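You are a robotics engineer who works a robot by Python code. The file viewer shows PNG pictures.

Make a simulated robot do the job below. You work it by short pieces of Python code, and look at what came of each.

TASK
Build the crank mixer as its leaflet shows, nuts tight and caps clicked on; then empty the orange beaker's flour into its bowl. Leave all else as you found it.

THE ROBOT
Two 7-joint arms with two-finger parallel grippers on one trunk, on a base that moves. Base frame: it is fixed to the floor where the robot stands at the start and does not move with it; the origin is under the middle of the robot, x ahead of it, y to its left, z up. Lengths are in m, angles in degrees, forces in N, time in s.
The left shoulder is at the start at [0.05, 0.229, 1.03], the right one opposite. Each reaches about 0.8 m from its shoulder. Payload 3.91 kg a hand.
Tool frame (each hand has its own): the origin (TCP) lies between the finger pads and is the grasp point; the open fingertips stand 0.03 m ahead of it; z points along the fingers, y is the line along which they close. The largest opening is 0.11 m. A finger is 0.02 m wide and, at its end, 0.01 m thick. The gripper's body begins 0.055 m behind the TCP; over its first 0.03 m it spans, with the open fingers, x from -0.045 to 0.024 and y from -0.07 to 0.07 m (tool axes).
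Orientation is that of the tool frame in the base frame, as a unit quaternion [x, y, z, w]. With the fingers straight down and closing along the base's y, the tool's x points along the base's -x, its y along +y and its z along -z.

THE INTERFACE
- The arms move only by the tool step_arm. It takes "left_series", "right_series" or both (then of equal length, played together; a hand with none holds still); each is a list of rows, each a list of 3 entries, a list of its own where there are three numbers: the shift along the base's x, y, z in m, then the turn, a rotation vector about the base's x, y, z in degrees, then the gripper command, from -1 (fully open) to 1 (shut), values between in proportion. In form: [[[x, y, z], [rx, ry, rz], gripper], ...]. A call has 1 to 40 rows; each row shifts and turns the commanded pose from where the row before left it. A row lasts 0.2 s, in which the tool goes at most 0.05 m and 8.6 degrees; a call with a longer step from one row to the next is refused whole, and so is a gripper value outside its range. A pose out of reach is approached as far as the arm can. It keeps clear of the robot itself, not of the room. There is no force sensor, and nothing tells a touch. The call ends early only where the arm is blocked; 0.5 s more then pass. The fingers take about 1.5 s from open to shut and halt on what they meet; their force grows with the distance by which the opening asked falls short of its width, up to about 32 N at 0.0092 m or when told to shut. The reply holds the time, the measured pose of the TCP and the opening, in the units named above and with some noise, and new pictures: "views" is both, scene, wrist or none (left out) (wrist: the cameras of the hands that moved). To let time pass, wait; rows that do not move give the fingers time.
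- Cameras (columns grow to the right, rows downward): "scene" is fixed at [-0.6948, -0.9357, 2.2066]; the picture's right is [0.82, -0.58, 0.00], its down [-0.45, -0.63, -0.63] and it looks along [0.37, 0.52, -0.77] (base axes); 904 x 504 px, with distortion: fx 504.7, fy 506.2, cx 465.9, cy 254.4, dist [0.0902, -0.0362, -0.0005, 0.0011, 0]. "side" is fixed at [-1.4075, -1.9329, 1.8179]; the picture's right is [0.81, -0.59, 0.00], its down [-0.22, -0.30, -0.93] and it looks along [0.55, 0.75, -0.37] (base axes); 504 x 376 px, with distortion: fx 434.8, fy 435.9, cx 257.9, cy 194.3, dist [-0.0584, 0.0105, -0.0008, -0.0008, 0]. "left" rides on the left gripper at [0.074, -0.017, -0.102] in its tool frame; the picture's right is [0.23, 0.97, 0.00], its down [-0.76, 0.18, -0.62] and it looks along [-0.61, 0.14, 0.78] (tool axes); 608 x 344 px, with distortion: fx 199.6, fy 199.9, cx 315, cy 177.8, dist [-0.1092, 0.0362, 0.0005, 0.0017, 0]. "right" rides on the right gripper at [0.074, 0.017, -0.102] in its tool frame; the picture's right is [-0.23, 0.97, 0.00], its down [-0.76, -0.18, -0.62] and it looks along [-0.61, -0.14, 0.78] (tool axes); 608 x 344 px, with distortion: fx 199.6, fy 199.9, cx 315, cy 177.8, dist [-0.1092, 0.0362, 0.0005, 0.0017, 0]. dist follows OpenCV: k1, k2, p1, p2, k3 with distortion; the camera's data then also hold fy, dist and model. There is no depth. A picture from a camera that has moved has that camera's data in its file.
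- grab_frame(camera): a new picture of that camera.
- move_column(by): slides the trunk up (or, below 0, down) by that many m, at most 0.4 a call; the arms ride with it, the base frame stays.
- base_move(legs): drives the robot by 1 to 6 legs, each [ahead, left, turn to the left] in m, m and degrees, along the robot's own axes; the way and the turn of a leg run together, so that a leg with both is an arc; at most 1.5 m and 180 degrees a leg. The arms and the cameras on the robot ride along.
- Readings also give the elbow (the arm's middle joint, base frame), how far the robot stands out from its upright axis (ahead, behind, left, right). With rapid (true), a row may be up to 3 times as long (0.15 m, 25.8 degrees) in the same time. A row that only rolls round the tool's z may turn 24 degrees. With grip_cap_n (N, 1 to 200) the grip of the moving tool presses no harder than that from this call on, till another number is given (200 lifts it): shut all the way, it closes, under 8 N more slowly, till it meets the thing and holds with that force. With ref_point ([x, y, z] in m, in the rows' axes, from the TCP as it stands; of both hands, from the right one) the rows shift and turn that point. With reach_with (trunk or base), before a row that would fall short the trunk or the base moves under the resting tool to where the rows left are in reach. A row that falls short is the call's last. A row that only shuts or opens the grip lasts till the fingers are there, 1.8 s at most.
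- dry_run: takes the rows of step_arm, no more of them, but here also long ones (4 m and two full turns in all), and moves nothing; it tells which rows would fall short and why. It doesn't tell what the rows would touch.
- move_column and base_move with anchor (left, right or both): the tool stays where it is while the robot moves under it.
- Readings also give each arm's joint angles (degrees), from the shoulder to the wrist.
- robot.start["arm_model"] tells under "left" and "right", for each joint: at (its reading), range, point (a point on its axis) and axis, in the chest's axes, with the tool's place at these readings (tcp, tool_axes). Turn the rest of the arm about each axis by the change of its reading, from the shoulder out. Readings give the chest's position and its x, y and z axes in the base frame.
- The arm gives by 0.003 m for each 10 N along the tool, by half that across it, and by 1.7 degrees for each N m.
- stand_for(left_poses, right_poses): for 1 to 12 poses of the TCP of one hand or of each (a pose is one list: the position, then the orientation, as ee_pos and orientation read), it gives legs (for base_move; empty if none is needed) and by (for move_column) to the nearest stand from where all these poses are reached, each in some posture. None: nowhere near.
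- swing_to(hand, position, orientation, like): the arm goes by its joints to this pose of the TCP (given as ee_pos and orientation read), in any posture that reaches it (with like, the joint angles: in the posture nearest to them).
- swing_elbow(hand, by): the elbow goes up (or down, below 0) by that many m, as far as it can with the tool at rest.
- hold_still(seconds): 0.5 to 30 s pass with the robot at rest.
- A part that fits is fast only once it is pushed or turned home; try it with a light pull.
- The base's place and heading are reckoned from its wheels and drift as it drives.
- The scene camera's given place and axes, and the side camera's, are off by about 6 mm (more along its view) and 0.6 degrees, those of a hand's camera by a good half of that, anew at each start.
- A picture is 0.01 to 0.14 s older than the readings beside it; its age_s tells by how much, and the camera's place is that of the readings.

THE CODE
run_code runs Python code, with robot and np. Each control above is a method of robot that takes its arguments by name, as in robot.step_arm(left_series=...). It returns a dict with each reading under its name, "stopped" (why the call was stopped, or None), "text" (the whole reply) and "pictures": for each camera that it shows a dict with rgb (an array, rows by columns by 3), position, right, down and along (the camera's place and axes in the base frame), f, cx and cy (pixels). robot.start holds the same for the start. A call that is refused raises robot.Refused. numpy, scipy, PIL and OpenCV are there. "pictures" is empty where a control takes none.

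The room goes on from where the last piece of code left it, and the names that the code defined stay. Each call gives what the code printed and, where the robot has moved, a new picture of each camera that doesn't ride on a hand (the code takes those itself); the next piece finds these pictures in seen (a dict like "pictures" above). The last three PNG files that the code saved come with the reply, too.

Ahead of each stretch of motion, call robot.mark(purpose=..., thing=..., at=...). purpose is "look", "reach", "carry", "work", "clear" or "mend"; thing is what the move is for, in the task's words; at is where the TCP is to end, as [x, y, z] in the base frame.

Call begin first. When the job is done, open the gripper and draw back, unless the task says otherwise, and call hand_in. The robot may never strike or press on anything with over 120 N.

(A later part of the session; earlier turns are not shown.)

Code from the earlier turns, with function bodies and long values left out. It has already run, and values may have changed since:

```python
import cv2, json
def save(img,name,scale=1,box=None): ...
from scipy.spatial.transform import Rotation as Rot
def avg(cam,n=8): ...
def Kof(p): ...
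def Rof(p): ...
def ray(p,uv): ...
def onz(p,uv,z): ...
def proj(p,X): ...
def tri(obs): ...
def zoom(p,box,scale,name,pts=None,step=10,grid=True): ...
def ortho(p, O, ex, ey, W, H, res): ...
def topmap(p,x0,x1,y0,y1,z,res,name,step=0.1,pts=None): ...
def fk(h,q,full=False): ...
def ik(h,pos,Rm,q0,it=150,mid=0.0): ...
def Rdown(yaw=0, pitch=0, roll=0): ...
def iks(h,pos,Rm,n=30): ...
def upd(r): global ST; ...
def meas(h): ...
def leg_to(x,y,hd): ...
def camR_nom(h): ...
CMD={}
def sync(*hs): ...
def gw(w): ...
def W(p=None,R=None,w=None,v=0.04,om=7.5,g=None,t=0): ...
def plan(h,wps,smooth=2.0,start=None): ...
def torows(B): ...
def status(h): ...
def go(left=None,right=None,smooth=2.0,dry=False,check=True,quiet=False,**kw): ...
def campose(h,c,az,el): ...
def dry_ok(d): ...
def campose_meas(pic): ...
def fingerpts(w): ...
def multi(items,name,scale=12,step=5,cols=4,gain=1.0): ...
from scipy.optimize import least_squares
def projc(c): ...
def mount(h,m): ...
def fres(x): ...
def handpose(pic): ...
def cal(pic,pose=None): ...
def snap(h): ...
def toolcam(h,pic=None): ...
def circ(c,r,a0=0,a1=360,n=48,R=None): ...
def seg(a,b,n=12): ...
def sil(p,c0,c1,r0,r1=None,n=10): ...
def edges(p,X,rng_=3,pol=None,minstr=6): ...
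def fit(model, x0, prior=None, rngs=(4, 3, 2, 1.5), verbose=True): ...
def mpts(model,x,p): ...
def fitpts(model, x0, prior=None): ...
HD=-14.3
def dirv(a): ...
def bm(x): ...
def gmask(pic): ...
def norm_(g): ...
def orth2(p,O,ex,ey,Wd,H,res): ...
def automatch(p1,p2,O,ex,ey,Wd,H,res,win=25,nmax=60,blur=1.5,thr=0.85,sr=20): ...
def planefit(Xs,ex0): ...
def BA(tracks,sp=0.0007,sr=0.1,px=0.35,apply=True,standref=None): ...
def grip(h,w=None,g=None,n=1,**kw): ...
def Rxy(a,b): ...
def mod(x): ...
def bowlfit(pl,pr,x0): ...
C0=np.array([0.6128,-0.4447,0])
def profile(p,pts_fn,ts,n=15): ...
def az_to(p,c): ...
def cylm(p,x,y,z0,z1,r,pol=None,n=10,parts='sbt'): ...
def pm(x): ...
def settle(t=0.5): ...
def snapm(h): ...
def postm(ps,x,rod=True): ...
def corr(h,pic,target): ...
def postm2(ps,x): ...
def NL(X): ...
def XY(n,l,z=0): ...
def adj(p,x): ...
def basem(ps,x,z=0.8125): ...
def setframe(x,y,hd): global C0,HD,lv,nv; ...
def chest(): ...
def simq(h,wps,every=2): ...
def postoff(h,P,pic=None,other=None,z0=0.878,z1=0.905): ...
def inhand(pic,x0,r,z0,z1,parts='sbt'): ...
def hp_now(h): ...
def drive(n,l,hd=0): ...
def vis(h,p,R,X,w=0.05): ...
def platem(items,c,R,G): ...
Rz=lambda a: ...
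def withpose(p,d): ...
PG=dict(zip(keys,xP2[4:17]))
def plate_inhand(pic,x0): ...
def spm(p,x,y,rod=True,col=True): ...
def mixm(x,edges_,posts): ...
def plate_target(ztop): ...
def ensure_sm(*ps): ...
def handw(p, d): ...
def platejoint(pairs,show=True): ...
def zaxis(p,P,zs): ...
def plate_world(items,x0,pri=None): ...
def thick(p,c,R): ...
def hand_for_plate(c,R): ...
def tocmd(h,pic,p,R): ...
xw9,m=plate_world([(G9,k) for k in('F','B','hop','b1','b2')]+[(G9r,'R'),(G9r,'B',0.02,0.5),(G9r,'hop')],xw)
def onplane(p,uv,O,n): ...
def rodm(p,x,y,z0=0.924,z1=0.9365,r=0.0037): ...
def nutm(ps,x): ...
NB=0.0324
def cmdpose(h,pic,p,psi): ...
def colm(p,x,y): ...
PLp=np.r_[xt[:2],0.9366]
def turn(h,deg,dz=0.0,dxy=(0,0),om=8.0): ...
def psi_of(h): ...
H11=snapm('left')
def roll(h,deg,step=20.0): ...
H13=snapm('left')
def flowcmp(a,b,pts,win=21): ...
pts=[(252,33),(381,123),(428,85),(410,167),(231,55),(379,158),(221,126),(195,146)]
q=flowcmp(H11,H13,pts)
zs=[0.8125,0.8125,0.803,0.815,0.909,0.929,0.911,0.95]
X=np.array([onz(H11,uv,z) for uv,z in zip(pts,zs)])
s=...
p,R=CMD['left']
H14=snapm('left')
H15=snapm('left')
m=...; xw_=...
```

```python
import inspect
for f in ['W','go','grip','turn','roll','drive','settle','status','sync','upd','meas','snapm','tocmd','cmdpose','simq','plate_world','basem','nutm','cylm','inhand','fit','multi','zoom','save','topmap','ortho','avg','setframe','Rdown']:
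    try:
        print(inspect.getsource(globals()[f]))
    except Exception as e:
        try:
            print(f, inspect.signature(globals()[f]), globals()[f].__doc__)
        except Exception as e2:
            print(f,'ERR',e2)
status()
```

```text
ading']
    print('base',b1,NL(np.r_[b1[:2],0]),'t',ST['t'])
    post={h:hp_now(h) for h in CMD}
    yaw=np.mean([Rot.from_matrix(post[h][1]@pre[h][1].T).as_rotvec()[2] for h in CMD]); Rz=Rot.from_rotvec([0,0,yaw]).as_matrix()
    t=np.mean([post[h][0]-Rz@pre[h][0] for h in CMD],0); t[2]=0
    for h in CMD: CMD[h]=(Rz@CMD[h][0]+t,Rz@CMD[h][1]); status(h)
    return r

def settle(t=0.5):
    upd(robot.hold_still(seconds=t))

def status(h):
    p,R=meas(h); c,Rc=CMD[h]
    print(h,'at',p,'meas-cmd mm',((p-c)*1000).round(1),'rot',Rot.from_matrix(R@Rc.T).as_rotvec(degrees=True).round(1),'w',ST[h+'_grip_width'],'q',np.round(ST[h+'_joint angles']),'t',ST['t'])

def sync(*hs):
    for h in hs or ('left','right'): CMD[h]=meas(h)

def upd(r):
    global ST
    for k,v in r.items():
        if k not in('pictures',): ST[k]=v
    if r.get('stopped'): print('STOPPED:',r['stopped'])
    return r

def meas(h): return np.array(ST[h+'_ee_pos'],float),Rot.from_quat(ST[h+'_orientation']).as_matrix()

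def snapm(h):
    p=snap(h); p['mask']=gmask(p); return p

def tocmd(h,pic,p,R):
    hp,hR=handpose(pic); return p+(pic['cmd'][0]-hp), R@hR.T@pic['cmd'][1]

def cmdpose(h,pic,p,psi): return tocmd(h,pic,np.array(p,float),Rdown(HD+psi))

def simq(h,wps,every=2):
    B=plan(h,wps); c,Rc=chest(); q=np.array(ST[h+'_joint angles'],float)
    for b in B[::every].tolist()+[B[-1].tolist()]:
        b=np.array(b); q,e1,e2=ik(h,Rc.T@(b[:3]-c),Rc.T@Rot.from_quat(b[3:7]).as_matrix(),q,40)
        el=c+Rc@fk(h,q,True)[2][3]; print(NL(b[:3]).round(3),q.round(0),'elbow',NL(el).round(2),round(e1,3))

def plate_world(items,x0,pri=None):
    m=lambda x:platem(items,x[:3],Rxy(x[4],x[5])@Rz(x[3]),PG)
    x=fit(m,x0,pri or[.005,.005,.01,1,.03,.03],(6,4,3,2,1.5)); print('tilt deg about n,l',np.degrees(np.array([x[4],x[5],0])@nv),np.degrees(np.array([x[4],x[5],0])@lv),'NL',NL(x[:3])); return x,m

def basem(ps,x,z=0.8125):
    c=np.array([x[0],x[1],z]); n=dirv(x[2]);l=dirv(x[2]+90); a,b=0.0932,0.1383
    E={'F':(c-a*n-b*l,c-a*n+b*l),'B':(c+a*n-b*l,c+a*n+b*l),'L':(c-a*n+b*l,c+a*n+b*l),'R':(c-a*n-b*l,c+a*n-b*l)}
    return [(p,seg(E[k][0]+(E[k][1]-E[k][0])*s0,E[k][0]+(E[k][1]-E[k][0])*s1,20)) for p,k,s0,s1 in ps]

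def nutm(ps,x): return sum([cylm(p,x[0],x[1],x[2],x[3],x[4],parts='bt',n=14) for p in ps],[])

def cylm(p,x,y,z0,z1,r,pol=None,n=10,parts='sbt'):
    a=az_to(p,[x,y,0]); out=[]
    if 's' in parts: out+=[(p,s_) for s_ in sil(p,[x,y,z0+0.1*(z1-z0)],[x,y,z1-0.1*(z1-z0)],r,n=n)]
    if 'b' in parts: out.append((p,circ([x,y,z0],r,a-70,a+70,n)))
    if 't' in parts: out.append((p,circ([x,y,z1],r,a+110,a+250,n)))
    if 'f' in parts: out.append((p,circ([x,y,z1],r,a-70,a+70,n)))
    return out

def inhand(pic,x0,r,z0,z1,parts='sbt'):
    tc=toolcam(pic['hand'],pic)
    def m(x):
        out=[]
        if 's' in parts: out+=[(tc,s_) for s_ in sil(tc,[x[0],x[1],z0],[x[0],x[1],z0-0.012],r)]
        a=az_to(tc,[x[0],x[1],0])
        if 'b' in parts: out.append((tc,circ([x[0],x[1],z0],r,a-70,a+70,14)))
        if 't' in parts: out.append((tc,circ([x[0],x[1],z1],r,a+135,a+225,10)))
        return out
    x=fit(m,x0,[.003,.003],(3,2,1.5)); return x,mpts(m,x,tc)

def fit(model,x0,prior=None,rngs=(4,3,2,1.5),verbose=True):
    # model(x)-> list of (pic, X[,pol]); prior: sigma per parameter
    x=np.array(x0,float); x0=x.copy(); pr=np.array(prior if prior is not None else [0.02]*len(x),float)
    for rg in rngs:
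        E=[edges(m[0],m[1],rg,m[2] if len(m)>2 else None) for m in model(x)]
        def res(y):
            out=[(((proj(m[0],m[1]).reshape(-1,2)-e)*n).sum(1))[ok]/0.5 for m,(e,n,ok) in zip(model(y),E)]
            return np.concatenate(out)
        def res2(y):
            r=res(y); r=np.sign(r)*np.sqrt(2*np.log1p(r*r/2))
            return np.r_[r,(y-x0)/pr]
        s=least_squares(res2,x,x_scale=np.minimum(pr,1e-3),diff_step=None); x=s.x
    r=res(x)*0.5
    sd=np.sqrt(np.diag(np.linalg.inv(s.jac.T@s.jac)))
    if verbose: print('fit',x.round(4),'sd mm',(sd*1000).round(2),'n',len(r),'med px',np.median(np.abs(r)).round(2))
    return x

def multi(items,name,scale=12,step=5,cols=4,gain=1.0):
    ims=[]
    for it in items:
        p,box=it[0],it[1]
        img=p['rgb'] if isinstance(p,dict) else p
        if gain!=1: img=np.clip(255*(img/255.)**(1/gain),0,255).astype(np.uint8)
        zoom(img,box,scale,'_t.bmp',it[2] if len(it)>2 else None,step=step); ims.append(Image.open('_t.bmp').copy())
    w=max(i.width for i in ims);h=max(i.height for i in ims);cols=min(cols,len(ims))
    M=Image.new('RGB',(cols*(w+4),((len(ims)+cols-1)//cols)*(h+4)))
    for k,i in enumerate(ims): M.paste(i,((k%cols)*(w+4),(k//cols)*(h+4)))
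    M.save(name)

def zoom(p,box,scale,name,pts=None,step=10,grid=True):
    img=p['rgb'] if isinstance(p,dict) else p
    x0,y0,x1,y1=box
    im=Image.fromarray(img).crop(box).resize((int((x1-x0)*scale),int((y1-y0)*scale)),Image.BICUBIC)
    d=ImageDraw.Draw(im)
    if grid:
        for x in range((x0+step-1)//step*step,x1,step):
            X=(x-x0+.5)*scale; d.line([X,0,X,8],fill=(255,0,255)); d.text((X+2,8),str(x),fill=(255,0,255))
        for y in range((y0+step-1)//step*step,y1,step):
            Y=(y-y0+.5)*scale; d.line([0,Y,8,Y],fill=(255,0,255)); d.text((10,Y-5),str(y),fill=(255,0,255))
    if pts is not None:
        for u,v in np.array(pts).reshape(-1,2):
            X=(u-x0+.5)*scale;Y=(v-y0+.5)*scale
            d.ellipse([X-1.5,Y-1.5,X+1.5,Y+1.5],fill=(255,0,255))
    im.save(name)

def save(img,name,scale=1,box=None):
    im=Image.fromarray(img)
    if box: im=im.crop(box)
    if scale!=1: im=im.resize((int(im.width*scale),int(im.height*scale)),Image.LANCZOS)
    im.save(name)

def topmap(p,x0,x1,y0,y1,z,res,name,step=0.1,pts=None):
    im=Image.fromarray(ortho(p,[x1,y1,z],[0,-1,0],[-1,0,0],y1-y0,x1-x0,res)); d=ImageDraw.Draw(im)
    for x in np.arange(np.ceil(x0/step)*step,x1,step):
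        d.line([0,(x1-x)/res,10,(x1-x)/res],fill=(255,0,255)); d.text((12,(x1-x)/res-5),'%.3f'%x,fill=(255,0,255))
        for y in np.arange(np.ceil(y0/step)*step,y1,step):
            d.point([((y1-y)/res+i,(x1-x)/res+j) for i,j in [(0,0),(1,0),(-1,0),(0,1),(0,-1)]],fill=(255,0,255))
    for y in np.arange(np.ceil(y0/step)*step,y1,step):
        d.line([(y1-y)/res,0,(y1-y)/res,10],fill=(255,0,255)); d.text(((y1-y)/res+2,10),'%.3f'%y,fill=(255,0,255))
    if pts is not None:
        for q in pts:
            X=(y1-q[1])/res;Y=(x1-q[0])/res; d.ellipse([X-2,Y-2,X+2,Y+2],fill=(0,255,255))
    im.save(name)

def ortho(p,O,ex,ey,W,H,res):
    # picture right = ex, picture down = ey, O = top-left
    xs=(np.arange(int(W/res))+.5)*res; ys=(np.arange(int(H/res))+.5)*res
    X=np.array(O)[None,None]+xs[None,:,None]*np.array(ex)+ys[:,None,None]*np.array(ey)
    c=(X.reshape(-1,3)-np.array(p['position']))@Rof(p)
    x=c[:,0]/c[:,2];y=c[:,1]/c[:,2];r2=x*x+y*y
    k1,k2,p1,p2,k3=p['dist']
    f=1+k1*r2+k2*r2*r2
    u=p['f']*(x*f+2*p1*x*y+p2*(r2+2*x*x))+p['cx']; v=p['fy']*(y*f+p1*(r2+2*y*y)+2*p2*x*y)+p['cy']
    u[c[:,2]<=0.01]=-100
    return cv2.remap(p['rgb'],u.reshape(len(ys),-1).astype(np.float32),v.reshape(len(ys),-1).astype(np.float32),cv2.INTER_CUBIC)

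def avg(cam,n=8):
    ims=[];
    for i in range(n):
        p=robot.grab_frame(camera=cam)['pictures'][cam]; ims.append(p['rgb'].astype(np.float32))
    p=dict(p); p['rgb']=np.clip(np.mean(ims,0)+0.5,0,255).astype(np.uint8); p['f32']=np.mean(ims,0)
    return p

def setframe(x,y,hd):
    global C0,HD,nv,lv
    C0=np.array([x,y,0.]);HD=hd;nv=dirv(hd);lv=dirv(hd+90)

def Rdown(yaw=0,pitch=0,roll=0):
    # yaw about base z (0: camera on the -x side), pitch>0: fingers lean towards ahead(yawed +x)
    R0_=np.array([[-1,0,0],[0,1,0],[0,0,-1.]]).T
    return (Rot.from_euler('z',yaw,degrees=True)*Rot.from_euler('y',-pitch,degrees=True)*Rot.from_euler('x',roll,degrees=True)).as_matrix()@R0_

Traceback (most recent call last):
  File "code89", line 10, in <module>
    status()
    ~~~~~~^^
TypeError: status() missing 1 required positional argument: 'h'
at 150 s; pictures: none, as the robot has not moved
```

```python
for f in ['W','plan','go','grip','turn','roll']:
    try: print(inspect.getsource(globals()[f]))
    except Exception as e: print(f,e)
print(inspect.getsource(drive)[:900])
status('left');status('right')
```

```text
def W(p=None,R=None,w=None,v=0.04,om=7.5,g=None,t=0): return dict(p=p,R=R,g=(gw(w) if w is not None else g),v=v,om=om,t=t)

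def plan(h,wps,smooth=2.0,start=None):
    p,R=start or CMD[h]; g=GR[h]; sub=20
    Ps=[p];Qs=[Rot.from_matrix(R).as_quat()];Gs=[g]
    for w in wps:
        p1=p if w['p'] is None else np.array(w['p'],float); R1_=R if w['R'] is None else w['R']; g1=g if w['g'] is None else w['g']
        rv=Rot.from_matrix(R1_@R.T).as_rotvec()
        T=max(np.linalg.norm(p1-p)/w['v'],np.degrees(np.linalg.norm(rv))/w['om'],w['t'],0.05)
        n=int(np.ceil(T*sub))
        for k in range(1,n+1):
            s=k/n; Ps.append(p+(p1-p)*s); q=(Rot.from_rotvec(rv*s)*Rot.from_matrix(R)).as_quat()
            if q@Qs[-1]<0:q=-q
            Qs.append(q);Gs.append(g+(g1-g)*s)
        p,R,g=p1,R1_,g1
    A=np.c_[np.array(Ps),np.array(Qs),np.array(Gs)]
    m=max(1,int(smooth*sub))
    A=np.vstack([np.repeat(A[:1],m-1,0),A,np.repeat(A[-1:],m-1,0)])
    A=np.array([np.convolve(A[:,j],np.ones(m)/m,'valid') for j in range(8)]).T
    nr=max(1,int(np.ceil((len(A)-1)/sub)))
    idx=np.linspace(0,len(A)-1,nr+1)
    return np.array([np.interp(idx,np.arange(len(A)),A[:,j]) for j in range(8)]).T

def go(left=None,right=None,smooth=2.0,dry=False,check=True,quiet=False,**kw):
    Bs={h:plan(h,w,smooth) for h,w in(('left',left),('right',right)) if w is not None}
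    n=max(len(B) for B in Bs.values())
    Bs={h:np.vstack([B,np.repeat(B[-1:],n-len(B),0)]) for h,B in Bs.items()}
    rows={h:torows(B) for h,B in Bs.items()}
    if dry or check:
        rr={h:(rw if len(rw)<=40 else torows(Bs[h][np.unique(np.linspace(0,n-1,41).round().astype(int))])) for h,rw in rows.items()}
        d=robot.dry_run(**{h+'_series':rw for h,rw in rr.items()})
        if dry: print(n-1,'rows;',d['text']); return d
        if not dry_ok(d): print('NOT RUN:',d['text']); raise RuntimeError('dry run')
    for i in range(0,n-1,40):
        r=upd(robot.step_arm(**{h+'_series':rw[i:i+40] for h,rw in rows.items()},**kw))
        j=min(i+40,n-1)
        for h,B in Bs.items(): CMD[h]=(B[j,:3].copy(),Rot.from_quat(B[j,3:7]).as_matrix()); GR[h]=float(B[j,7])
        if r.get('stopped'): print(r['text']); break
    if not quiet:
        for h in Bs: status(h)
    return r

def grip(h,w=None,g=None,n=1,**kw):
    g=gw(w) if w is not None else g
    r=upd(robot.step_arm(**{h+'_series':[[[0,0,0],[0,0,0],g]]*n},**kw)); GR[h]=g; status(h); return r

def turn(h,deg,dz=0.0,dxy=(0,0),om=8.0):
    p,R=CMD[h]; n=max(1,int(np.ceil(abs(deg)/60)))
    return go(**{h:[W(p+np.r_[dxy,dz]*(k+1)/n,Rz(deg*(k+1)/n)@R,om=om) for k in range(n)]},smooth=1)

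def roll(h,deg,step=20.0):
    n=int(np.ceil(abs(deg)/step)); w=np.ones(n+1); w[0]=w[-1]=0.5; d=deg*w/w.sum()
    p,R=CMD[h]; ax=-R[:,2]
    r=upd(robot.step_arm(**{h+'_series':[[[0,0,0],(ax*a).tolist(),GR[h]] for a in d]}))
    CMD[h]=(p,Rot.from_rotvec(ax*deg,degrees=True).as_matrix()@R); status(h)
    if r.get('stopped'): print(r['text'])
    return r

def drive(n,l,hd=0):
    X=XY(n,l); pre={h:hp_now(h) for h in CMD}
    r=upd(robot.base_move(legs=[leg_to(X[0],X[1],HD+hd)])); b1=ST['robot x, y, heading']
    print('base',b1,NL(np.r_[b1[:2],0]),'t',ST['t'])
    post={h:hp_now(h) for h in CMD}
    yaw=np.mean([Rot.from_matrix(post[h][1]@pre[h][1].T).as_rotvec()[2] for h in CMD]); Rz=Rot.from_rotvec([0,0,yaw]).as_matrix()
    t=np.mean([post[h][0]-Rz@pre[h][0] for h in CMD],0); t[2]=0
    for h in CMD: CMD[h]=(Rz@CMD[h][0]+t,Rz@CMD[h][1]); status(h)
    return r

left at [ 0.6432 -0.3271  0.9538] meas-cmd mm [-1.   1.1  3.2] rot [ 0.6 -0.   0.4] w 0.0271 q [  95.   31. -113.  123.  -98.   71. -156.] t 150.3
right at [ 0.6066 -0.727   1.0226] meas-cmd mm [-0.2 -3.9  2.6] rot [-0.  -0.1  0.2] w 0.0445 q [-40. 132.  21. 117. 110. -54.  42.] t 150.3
at 150 s; pictures: none, as the robot has not moved
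```

```python
robot.mark(purpose='work',thing='first brass nut',at=[0.6432,-0.3271,0.952])
p,R=CMD['left']
go(left=[W(p+[0,0,0.0],w=0.036,t=1.5)],smooth=0.5)
roll('left',320,23)
grip('left',g=1)
p,R=CMD['left']; go(left=[W(p+[0,0,-0.001],t=1)],smooth=0.2)
roll('left',-160,16)
H16=snapm('left'); save(H16['rgb'],'a.png',2)
```

```text
left at [ 0.6437 -0.3276  0.9512] meas-cmd mm [-0.5  0.6  0.6] rot [ 0.6 -0.   0.2] w 0.0359 q [  95.   31. -114.  123.  -98.   70. -156.] t 151.0
left at [ 0.6421 -0.3285  0.9522] meas-cmd mm [-2.1 -0.3  1.6] rot [ 0.4 -0.6  0.7] w 0.0359 q [  75.   35.  -93.  124. -108.   88.  161.] t 154.4
left at [ 0.6423 -0.3282  0.9524] meas-cmd mm [-1.9 -0.   1.8] rot [-0.3 -0.3  0.6] w 0.0278 q [  74.   35.  -93.  124. -108.   87.  160.] t 155.2
left at [ 0.6423 -0.3282  0.9524] meas-cmd mm [-1.9 -0.   2.8] rot [-0.2 -0.4  0.6] w 0.0278 q [  74.   35.  -93.  124. -108.   87.  160.] t 155.7
left at [ 0.6428 -0.3261  0.9505] meas-cmd mm [-1.4  2.1  0.9] rot [-0.3  0.5  0.2] w 0.0268 q [  87.   34. -105.  124. -102.   77.    1.] t 158.3
snap 83 left pose-cmd mm [-1.5  2.   1.8] [-0.33  0.5   0.23]
at 158 s; pictures: scene, side, a.png
```

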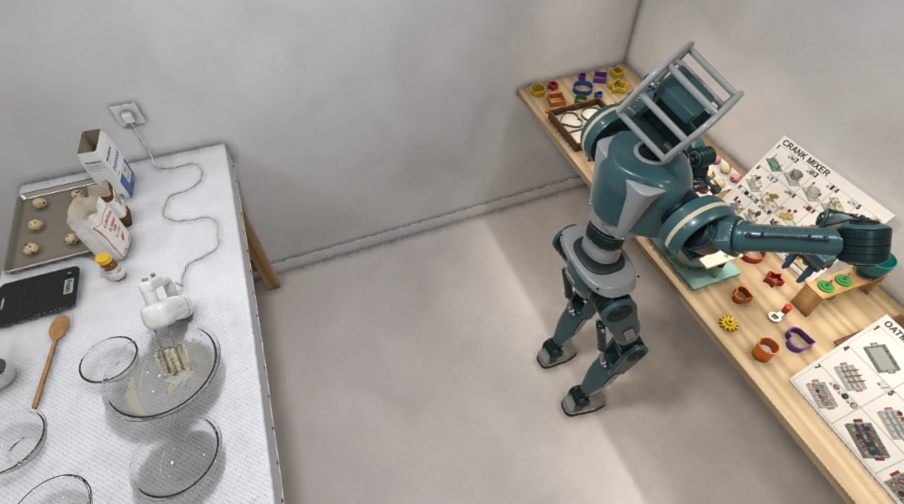

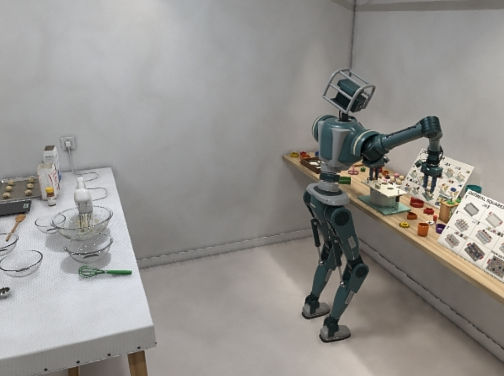

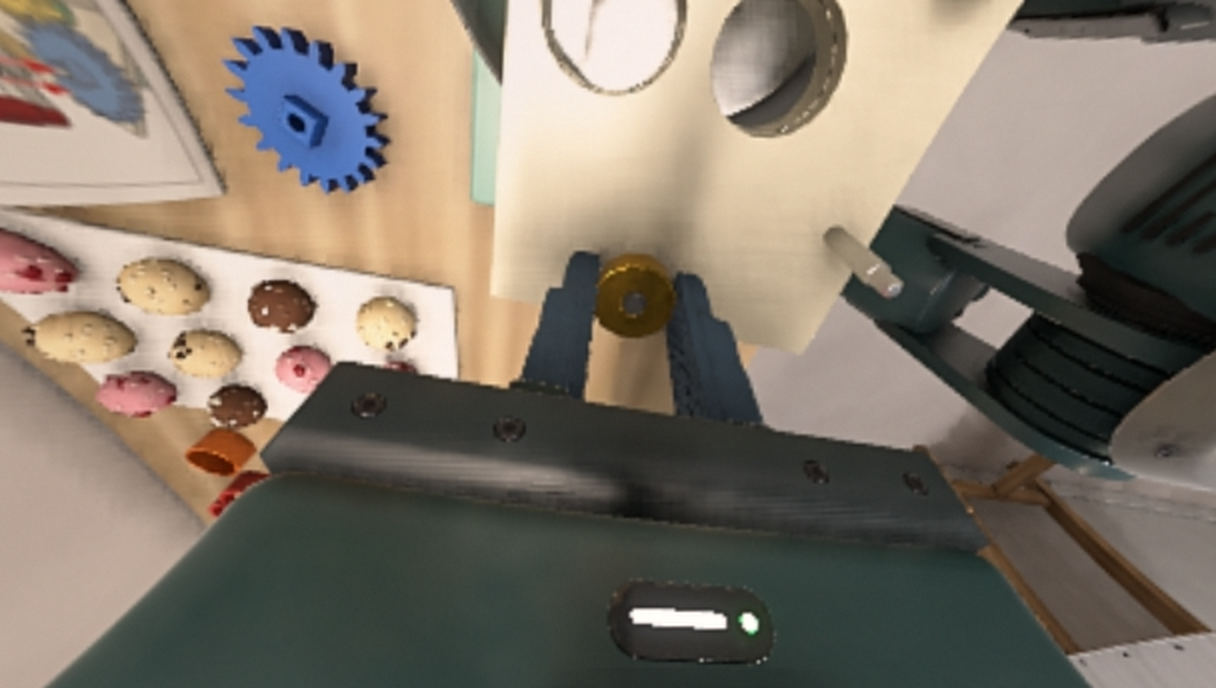

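```python
print(PG, PLp)
x,m=plate_world([(H16,'B'),(H16,'F'),(H16,'L'),(H16,'b1'),(H16,'b2')],[C0[0],C0[1],0.9195,HD,0.0,-0.05])
zoom(H16,(200,0,540,220),3.5,'a.png',mpts(m,x,H16),step=20)
```

```text
{'af': np.float64(0.0816255226270333), 'ab': np.float64(0.05173002799183148), 'b': np.float64(0.13466281863328036), 'hl': np.float64(0.1178583116743727), 'rh': np.float64(0.004305023970268136), 'hn': np.float64(0.005019700277423305), 'hL': np.float64(-0.040364791099219505), 'hr': np.float64(0.019214938371861567), 'b1n': np.float64(-0.023923484553960435), 'b1l': np.float64(0.03939927453051061), 'b2n': np.float64(0.02413920420433774), 'b2l': np.float64(0.0393458666934851), 'br': np.float64(0.019161471064698926)} [ 0.6426 -0.3281  0.9366]
fit [  0.6142  -0.4405   0.9208 -14.1137  -0.0109  -0.024 ] sd mm [ 0.11  0.08  0.3  97.67  3.3   3.55] n 66 med px 0.2
tilt deg about n,l -0.2734828500098056 -1.4851899983914754 NL [-0.0002  0.0014  0.9208]
at 158 s; pictures: a.png
```

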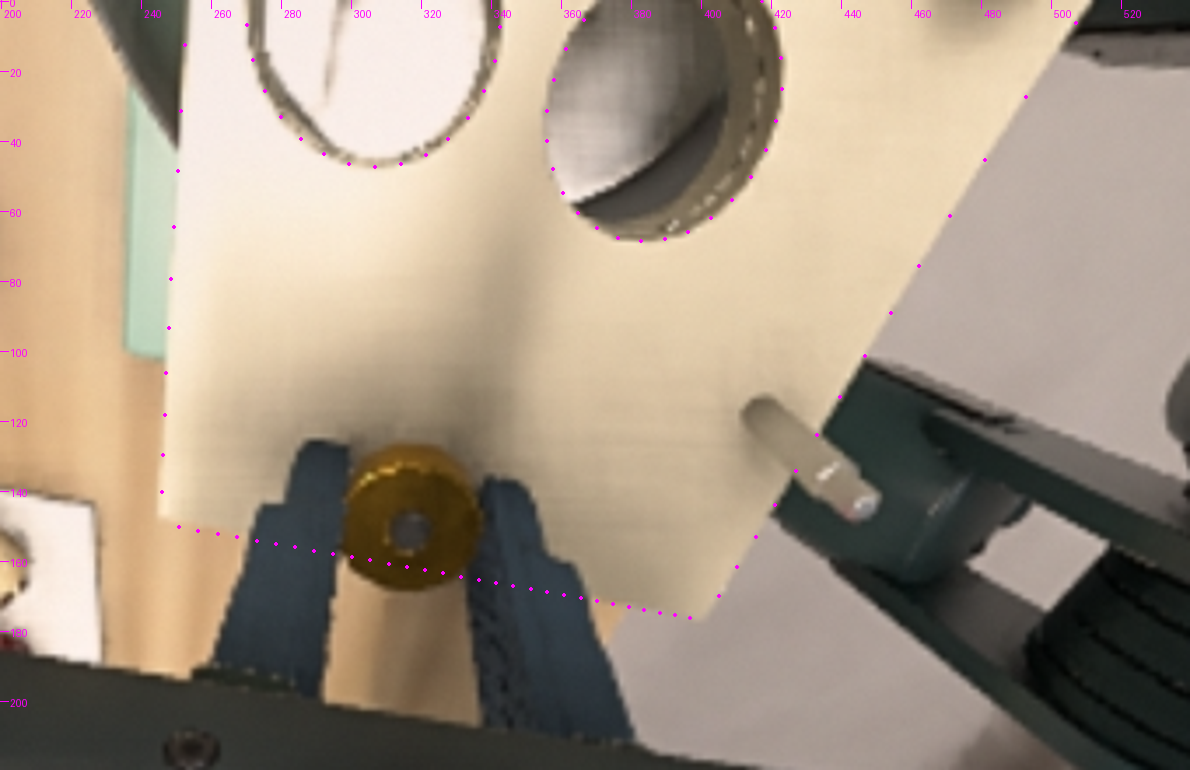

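```python
def rz(h):
    p,R=meas(h); return Rot.from_matrix(R@CMD[h][1].T).as_rotvec(degrees=True)[2]
for k in range(3):
    roll('left',-50,12.5)
    if rz('left')>1.1: break
H17=snapm('left'); save(H17['rgb'],'a.png',2)
```

```text
left at [ 0.6436 -0.3264  0.9504] meas-cmd mm [-0.6  1.8  0.8] rot [0.2 0.7 0.6] w 0.0268 q [  89.   34. -107.  123. -100.   75.  -48.] t 159.7
left at [ 0.6438 -0.3271  0.9499] meas-cmd mm [-0.4  1.1  0.3] rot [0.4 0.2 0.3] w 0.0268 q [  92.   32. -110.  124.  -99.   73.  -97.] t 161.0
left at [ 0.6433 -0.3275  0.9498] meas-cmd mm [-0.9  0.7  0.2] rot [0.4 0.  0.3] w 0.0268 q [  93.   32. -113.  123.  -99.   71. -147.] t 162.8
snap 84 left pose-cmd mm [-0.6  0.3  0.1] [0.45 0.07 0.28]
at 163 s; pictures: scene, side, a.png
```

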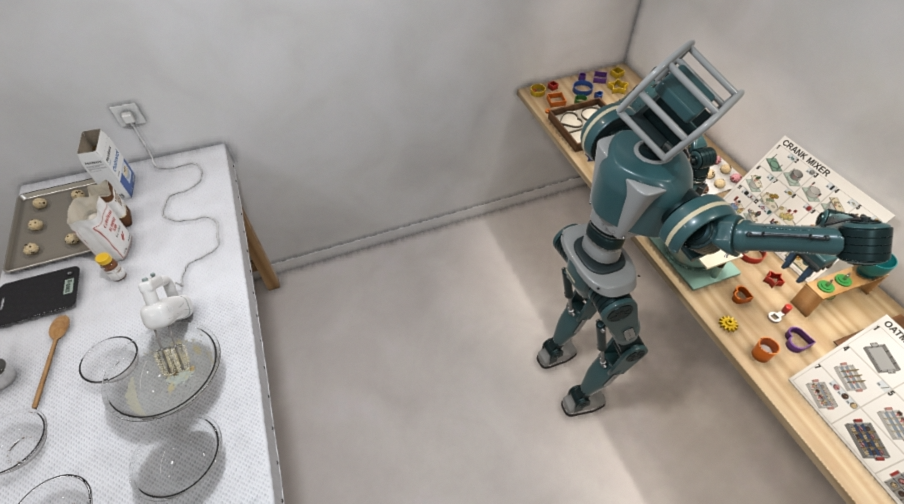

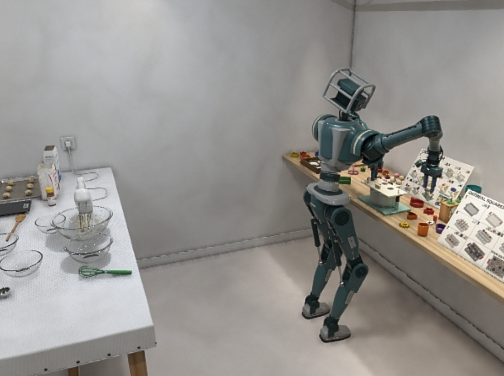

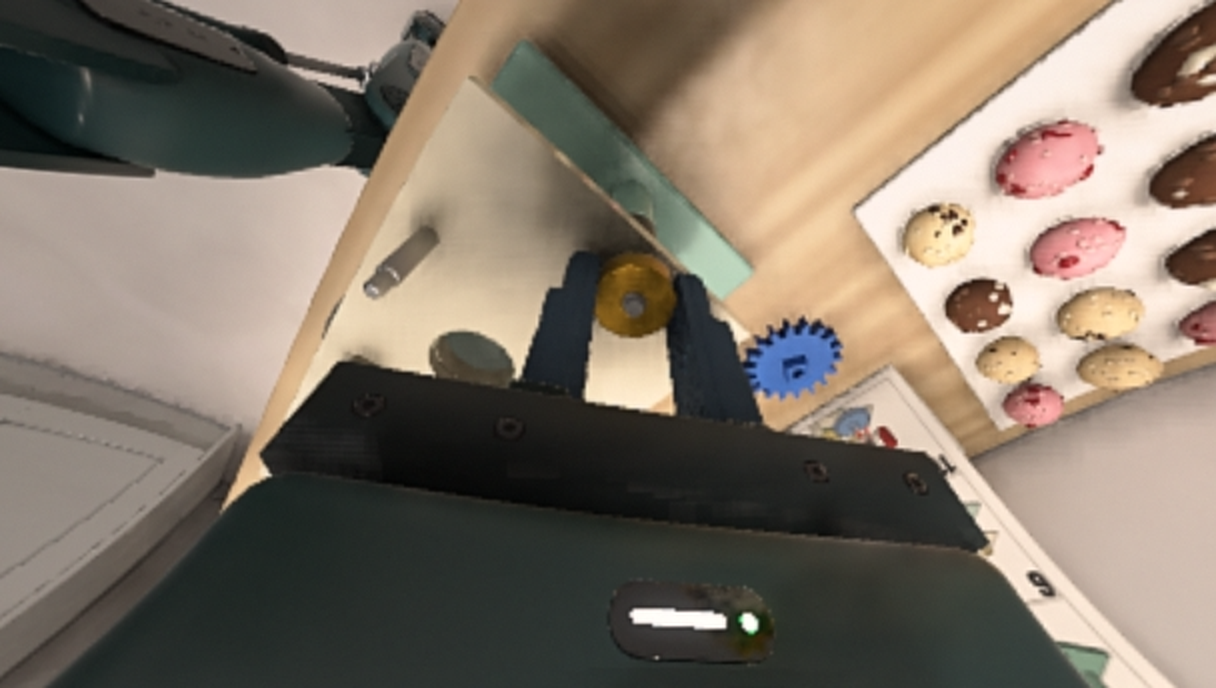

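```python
x,m=plate_world([(H17,'F',0.6,0.97),(H17,'L',0.03,0.5),(H17,'L',0.88,0.97),(H17,'b1')],[C0[0],C0[1],0.9195,HD,0.0,0.0])
zoom(H17,(150,10,400,220),4.5,'a.png',mpts(m,x,H17),step=20)
multi([(H15,(285,115,350,180)),(H16,(285,115,350,180)),(H17,(285,115,350,180))],'b.png',scale=7,step=10,gain=1.5)
for H in (H15,H16,H17): print(handpose(H)[0])
```

```text
fit [  0.6139  -0.4426   0.9178 -14.1498  -0.0041  -0.0115] sd mm [  0.17   0.28   1.18 239.55  18.69  12.63] n 67 med px 0.1
tilt deg about n,l -0.07028826669311547 -0.6967784306420552 NL [-0.     -0.0006  0.9178]
[ 0.643  -0.3281  0.9535]
[ 0.6427 -0.3262  0.9513]
[ 0.6435 -0.3279  0.9497]
at 163 s; pictures: a.png, b.png
```

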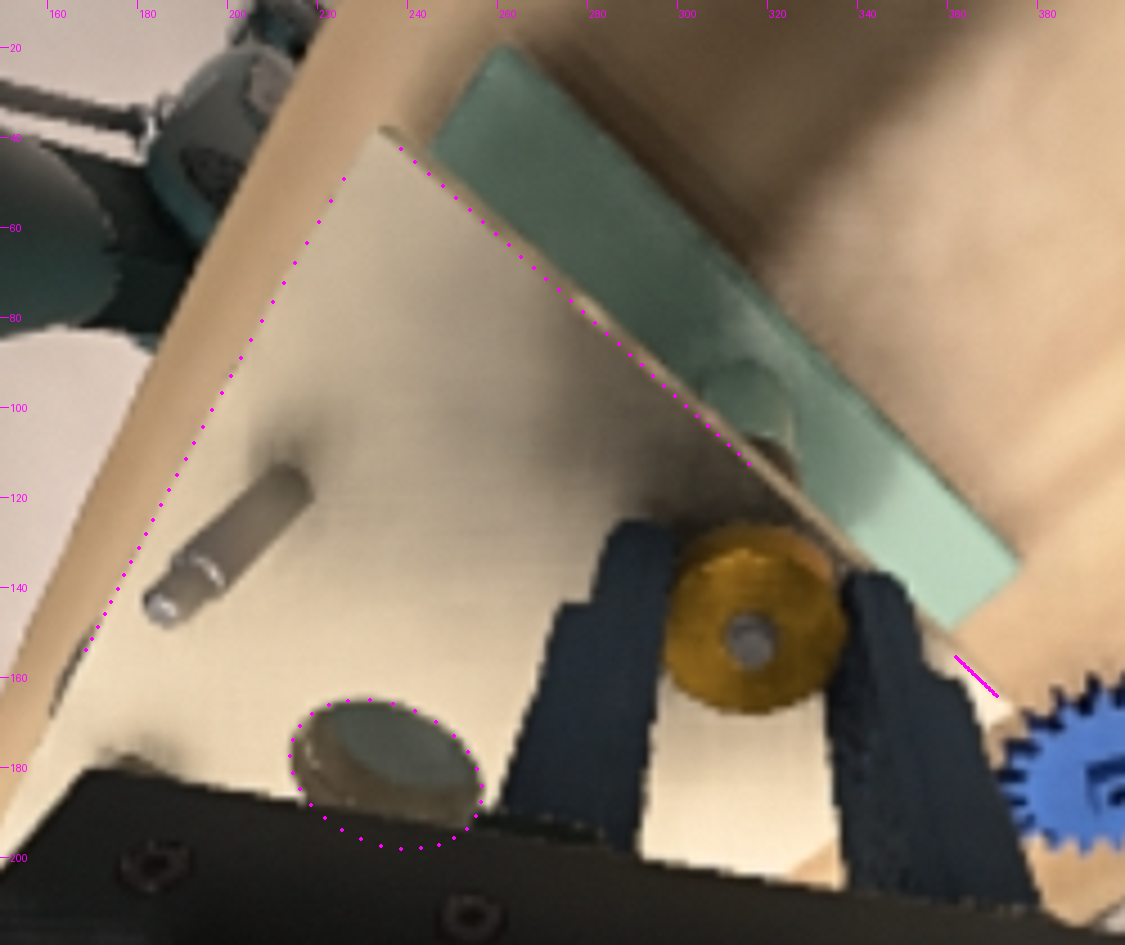

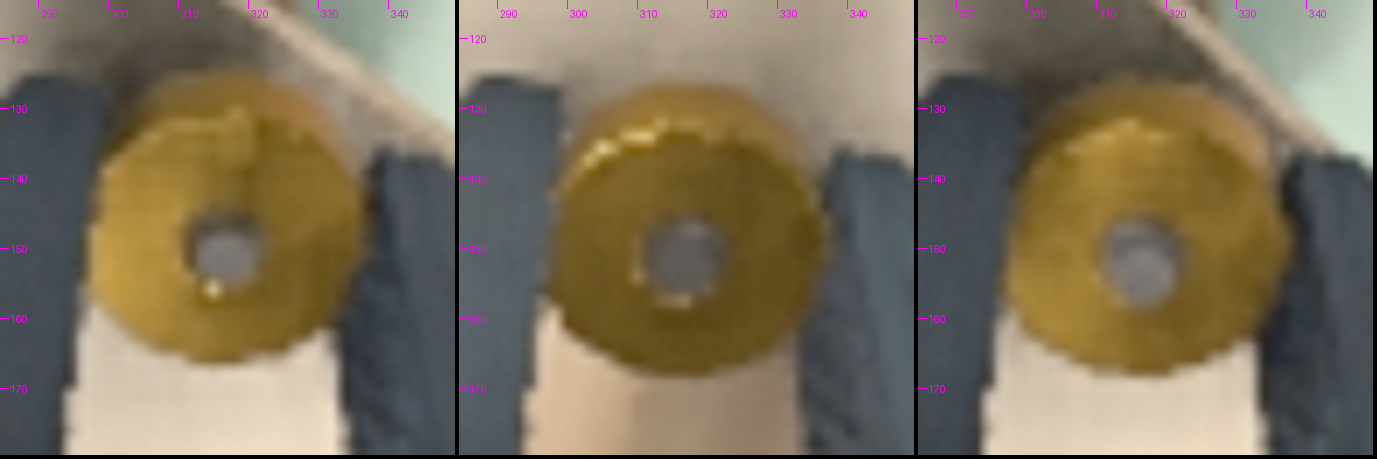

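```python
p,R=CMD['left']
go(left=[W(p+[0,0,0.0012],w=0.036,t=1.5)],smooth=0.5)
roll('left',220,23)
grip('left',g=1)
for k in range(4):
    roll('left',-55,14)
    if rz('left')>1.0: break
H18=snapm('left'); save(H18['rgb'],'a.png',2)
```

```text
left at [ 0.6426 -0.3267  0.9505] meas-cmd mm [-1.6  1.5 -0.3] rot [0.5 0.1 0.3] w 0.036 q [  94.   32. -113.  123.  -99.   71. -147.] t 164.2
left at [ 0.6423 -0.327   0.9503] meas-cmd mm [-1.9  1.2 -0.5] rot [-0.3 -0.2  0.4] w 0.036 q [  82.   35. -100.  124. -104.   81.   72.] t 166.9
left at [ 0.643  -0.3263  0.9503] meas-cmd mm [-1.2  1.9 -0.5] rot [-0.2 -0.3  0.6] w 0.0273 q [  82.   35. -100.  124. -104.   81.   72.] t 167.4
left at [ 0.6429 -0.3262  0.9507] meas-cmd mm [-1.3  2.  -0.1] rot [-0.3  0.3  0.3] w 0.0269 q [  86.   34. -104.  124. -102.   78.   17.] t 168.8
left at [ 0.6431 -0.3264  0.9505] meas-cmd mm [-1.1  1.8 -0.3] rot [0.1 0.8 0.3] w 0.0269 q [  89.   34. -107.  123. -100.   75.  -38.] t 170.1
left at [ 0.643  -0.3266  0.9503] meas-cmd mm [-1.2  1.6 -0.5] rot [0.3 0.4 0.4] w 0.0269 q [  92.   32. -110.  123.  -99.   73.  -92.] t 171.4
left at [ 0.6426 -0.326   0.9504] meas-cmd mm [-1.6  2.2 -0.4] rot [ 0.3 -0.1  1.4] w 0.0281 q [  95.   32. -113.  124.  -98.   71. -145.] t 172.7
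snap 85 left pose-cmd mm [-1.5  1.2 -0.5] [ 0.34 -0.08  1.41]
at 173 s; pictures: scene, side, a.png
```

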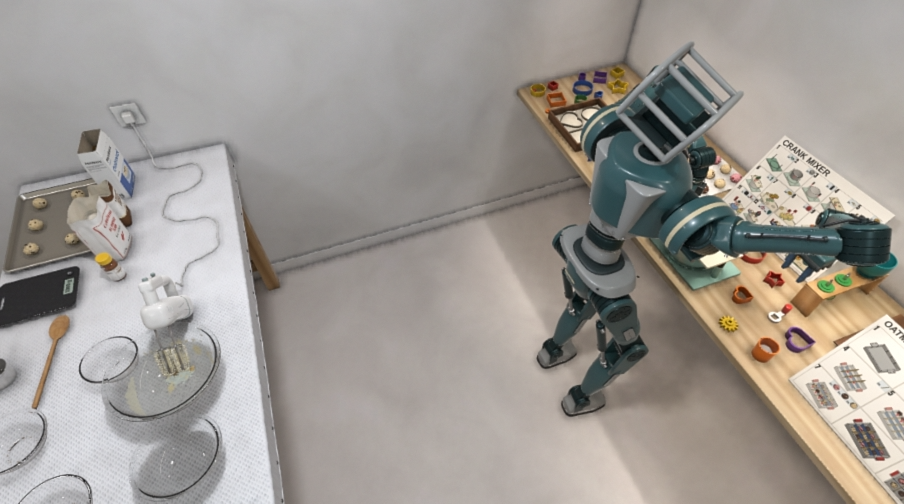

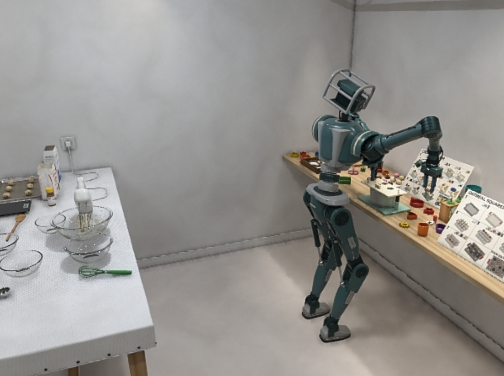

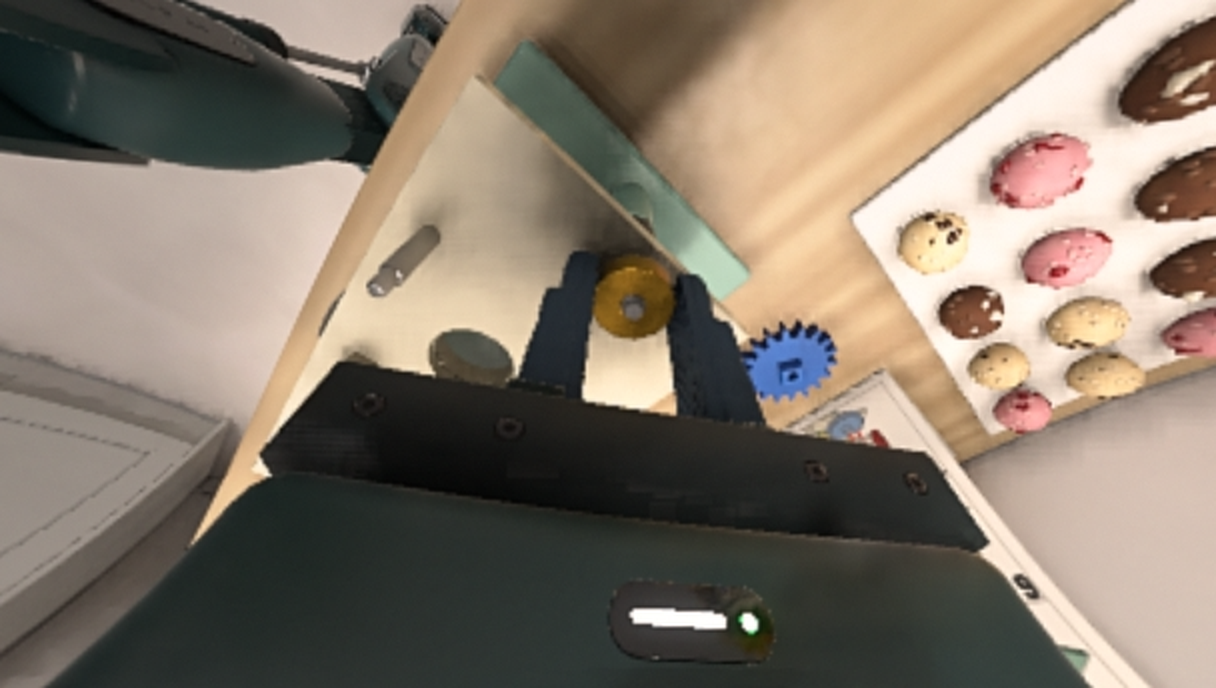

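```python
x,m=plate_world([(H18,'F',0.6,0.97),(H18,'L',0.03,0.5),(H18,'L',0.88,0.97),(H18,'b1')],[C0[0],C0[1],0.9195,HD,0.0,0.0])
roll('left',-13,7)
H19=snapm('left')
x,m=plate_world([(H19,'F',0.6,0.97),(H19,'L',0.03,0.5),(H19,'L',0.88,0.97),(H19,'b1')],[C0[0],C0[1],0.9195,HD,0.0,0.0])
zoom(H19,(150,10,400,220),4.5,'a.png',mpts(m,x,H19),step=20)
multi([(H17,(285,115,350,180)),(H18,(285,115,350,180)),(H19,(285,115,350,180))],'b.png',scale=7,step=10,gain=1.5)
```

```text
fit [  0.6148  -0.4402   0.9213 -13.9451  -0.0297  -0.0128] sd mm [  0.17   0.2    1.37 239.73  19.89  14.71] n 68 med px 0.13
tilt deg about n,l -1.4768494530276957 -1.124177271147686 NL [0.0003 0.0019 0.9213]
left at [ 0.6427 -0.3264  0.9507] meas-cmd mm [-1.5  1.8 -0.1] rot [ 0.4 -0.1  0.8] w 0.029 q [  95.   31. -114.  124.  -98.   70. -158.] t 173.5
snap 86 left pose-cmd mm [-1.6  1.4 -0.3] [ 0.49 -0.14  0.92]
fit [  0.6131  -0.4384   0.9174 -14.6697   0.0198  -0.0532] sd mm [  2.87   1.74   7.6  363.15  23.81  15.15] n 83 med px 0.22
tilt deg about n,l 1.8337771941087333 -2.6865041557443754 NL [-0.0018  0.0032  0.9174]
at 174 s; pictures: scene, side, a.png, b.png
```

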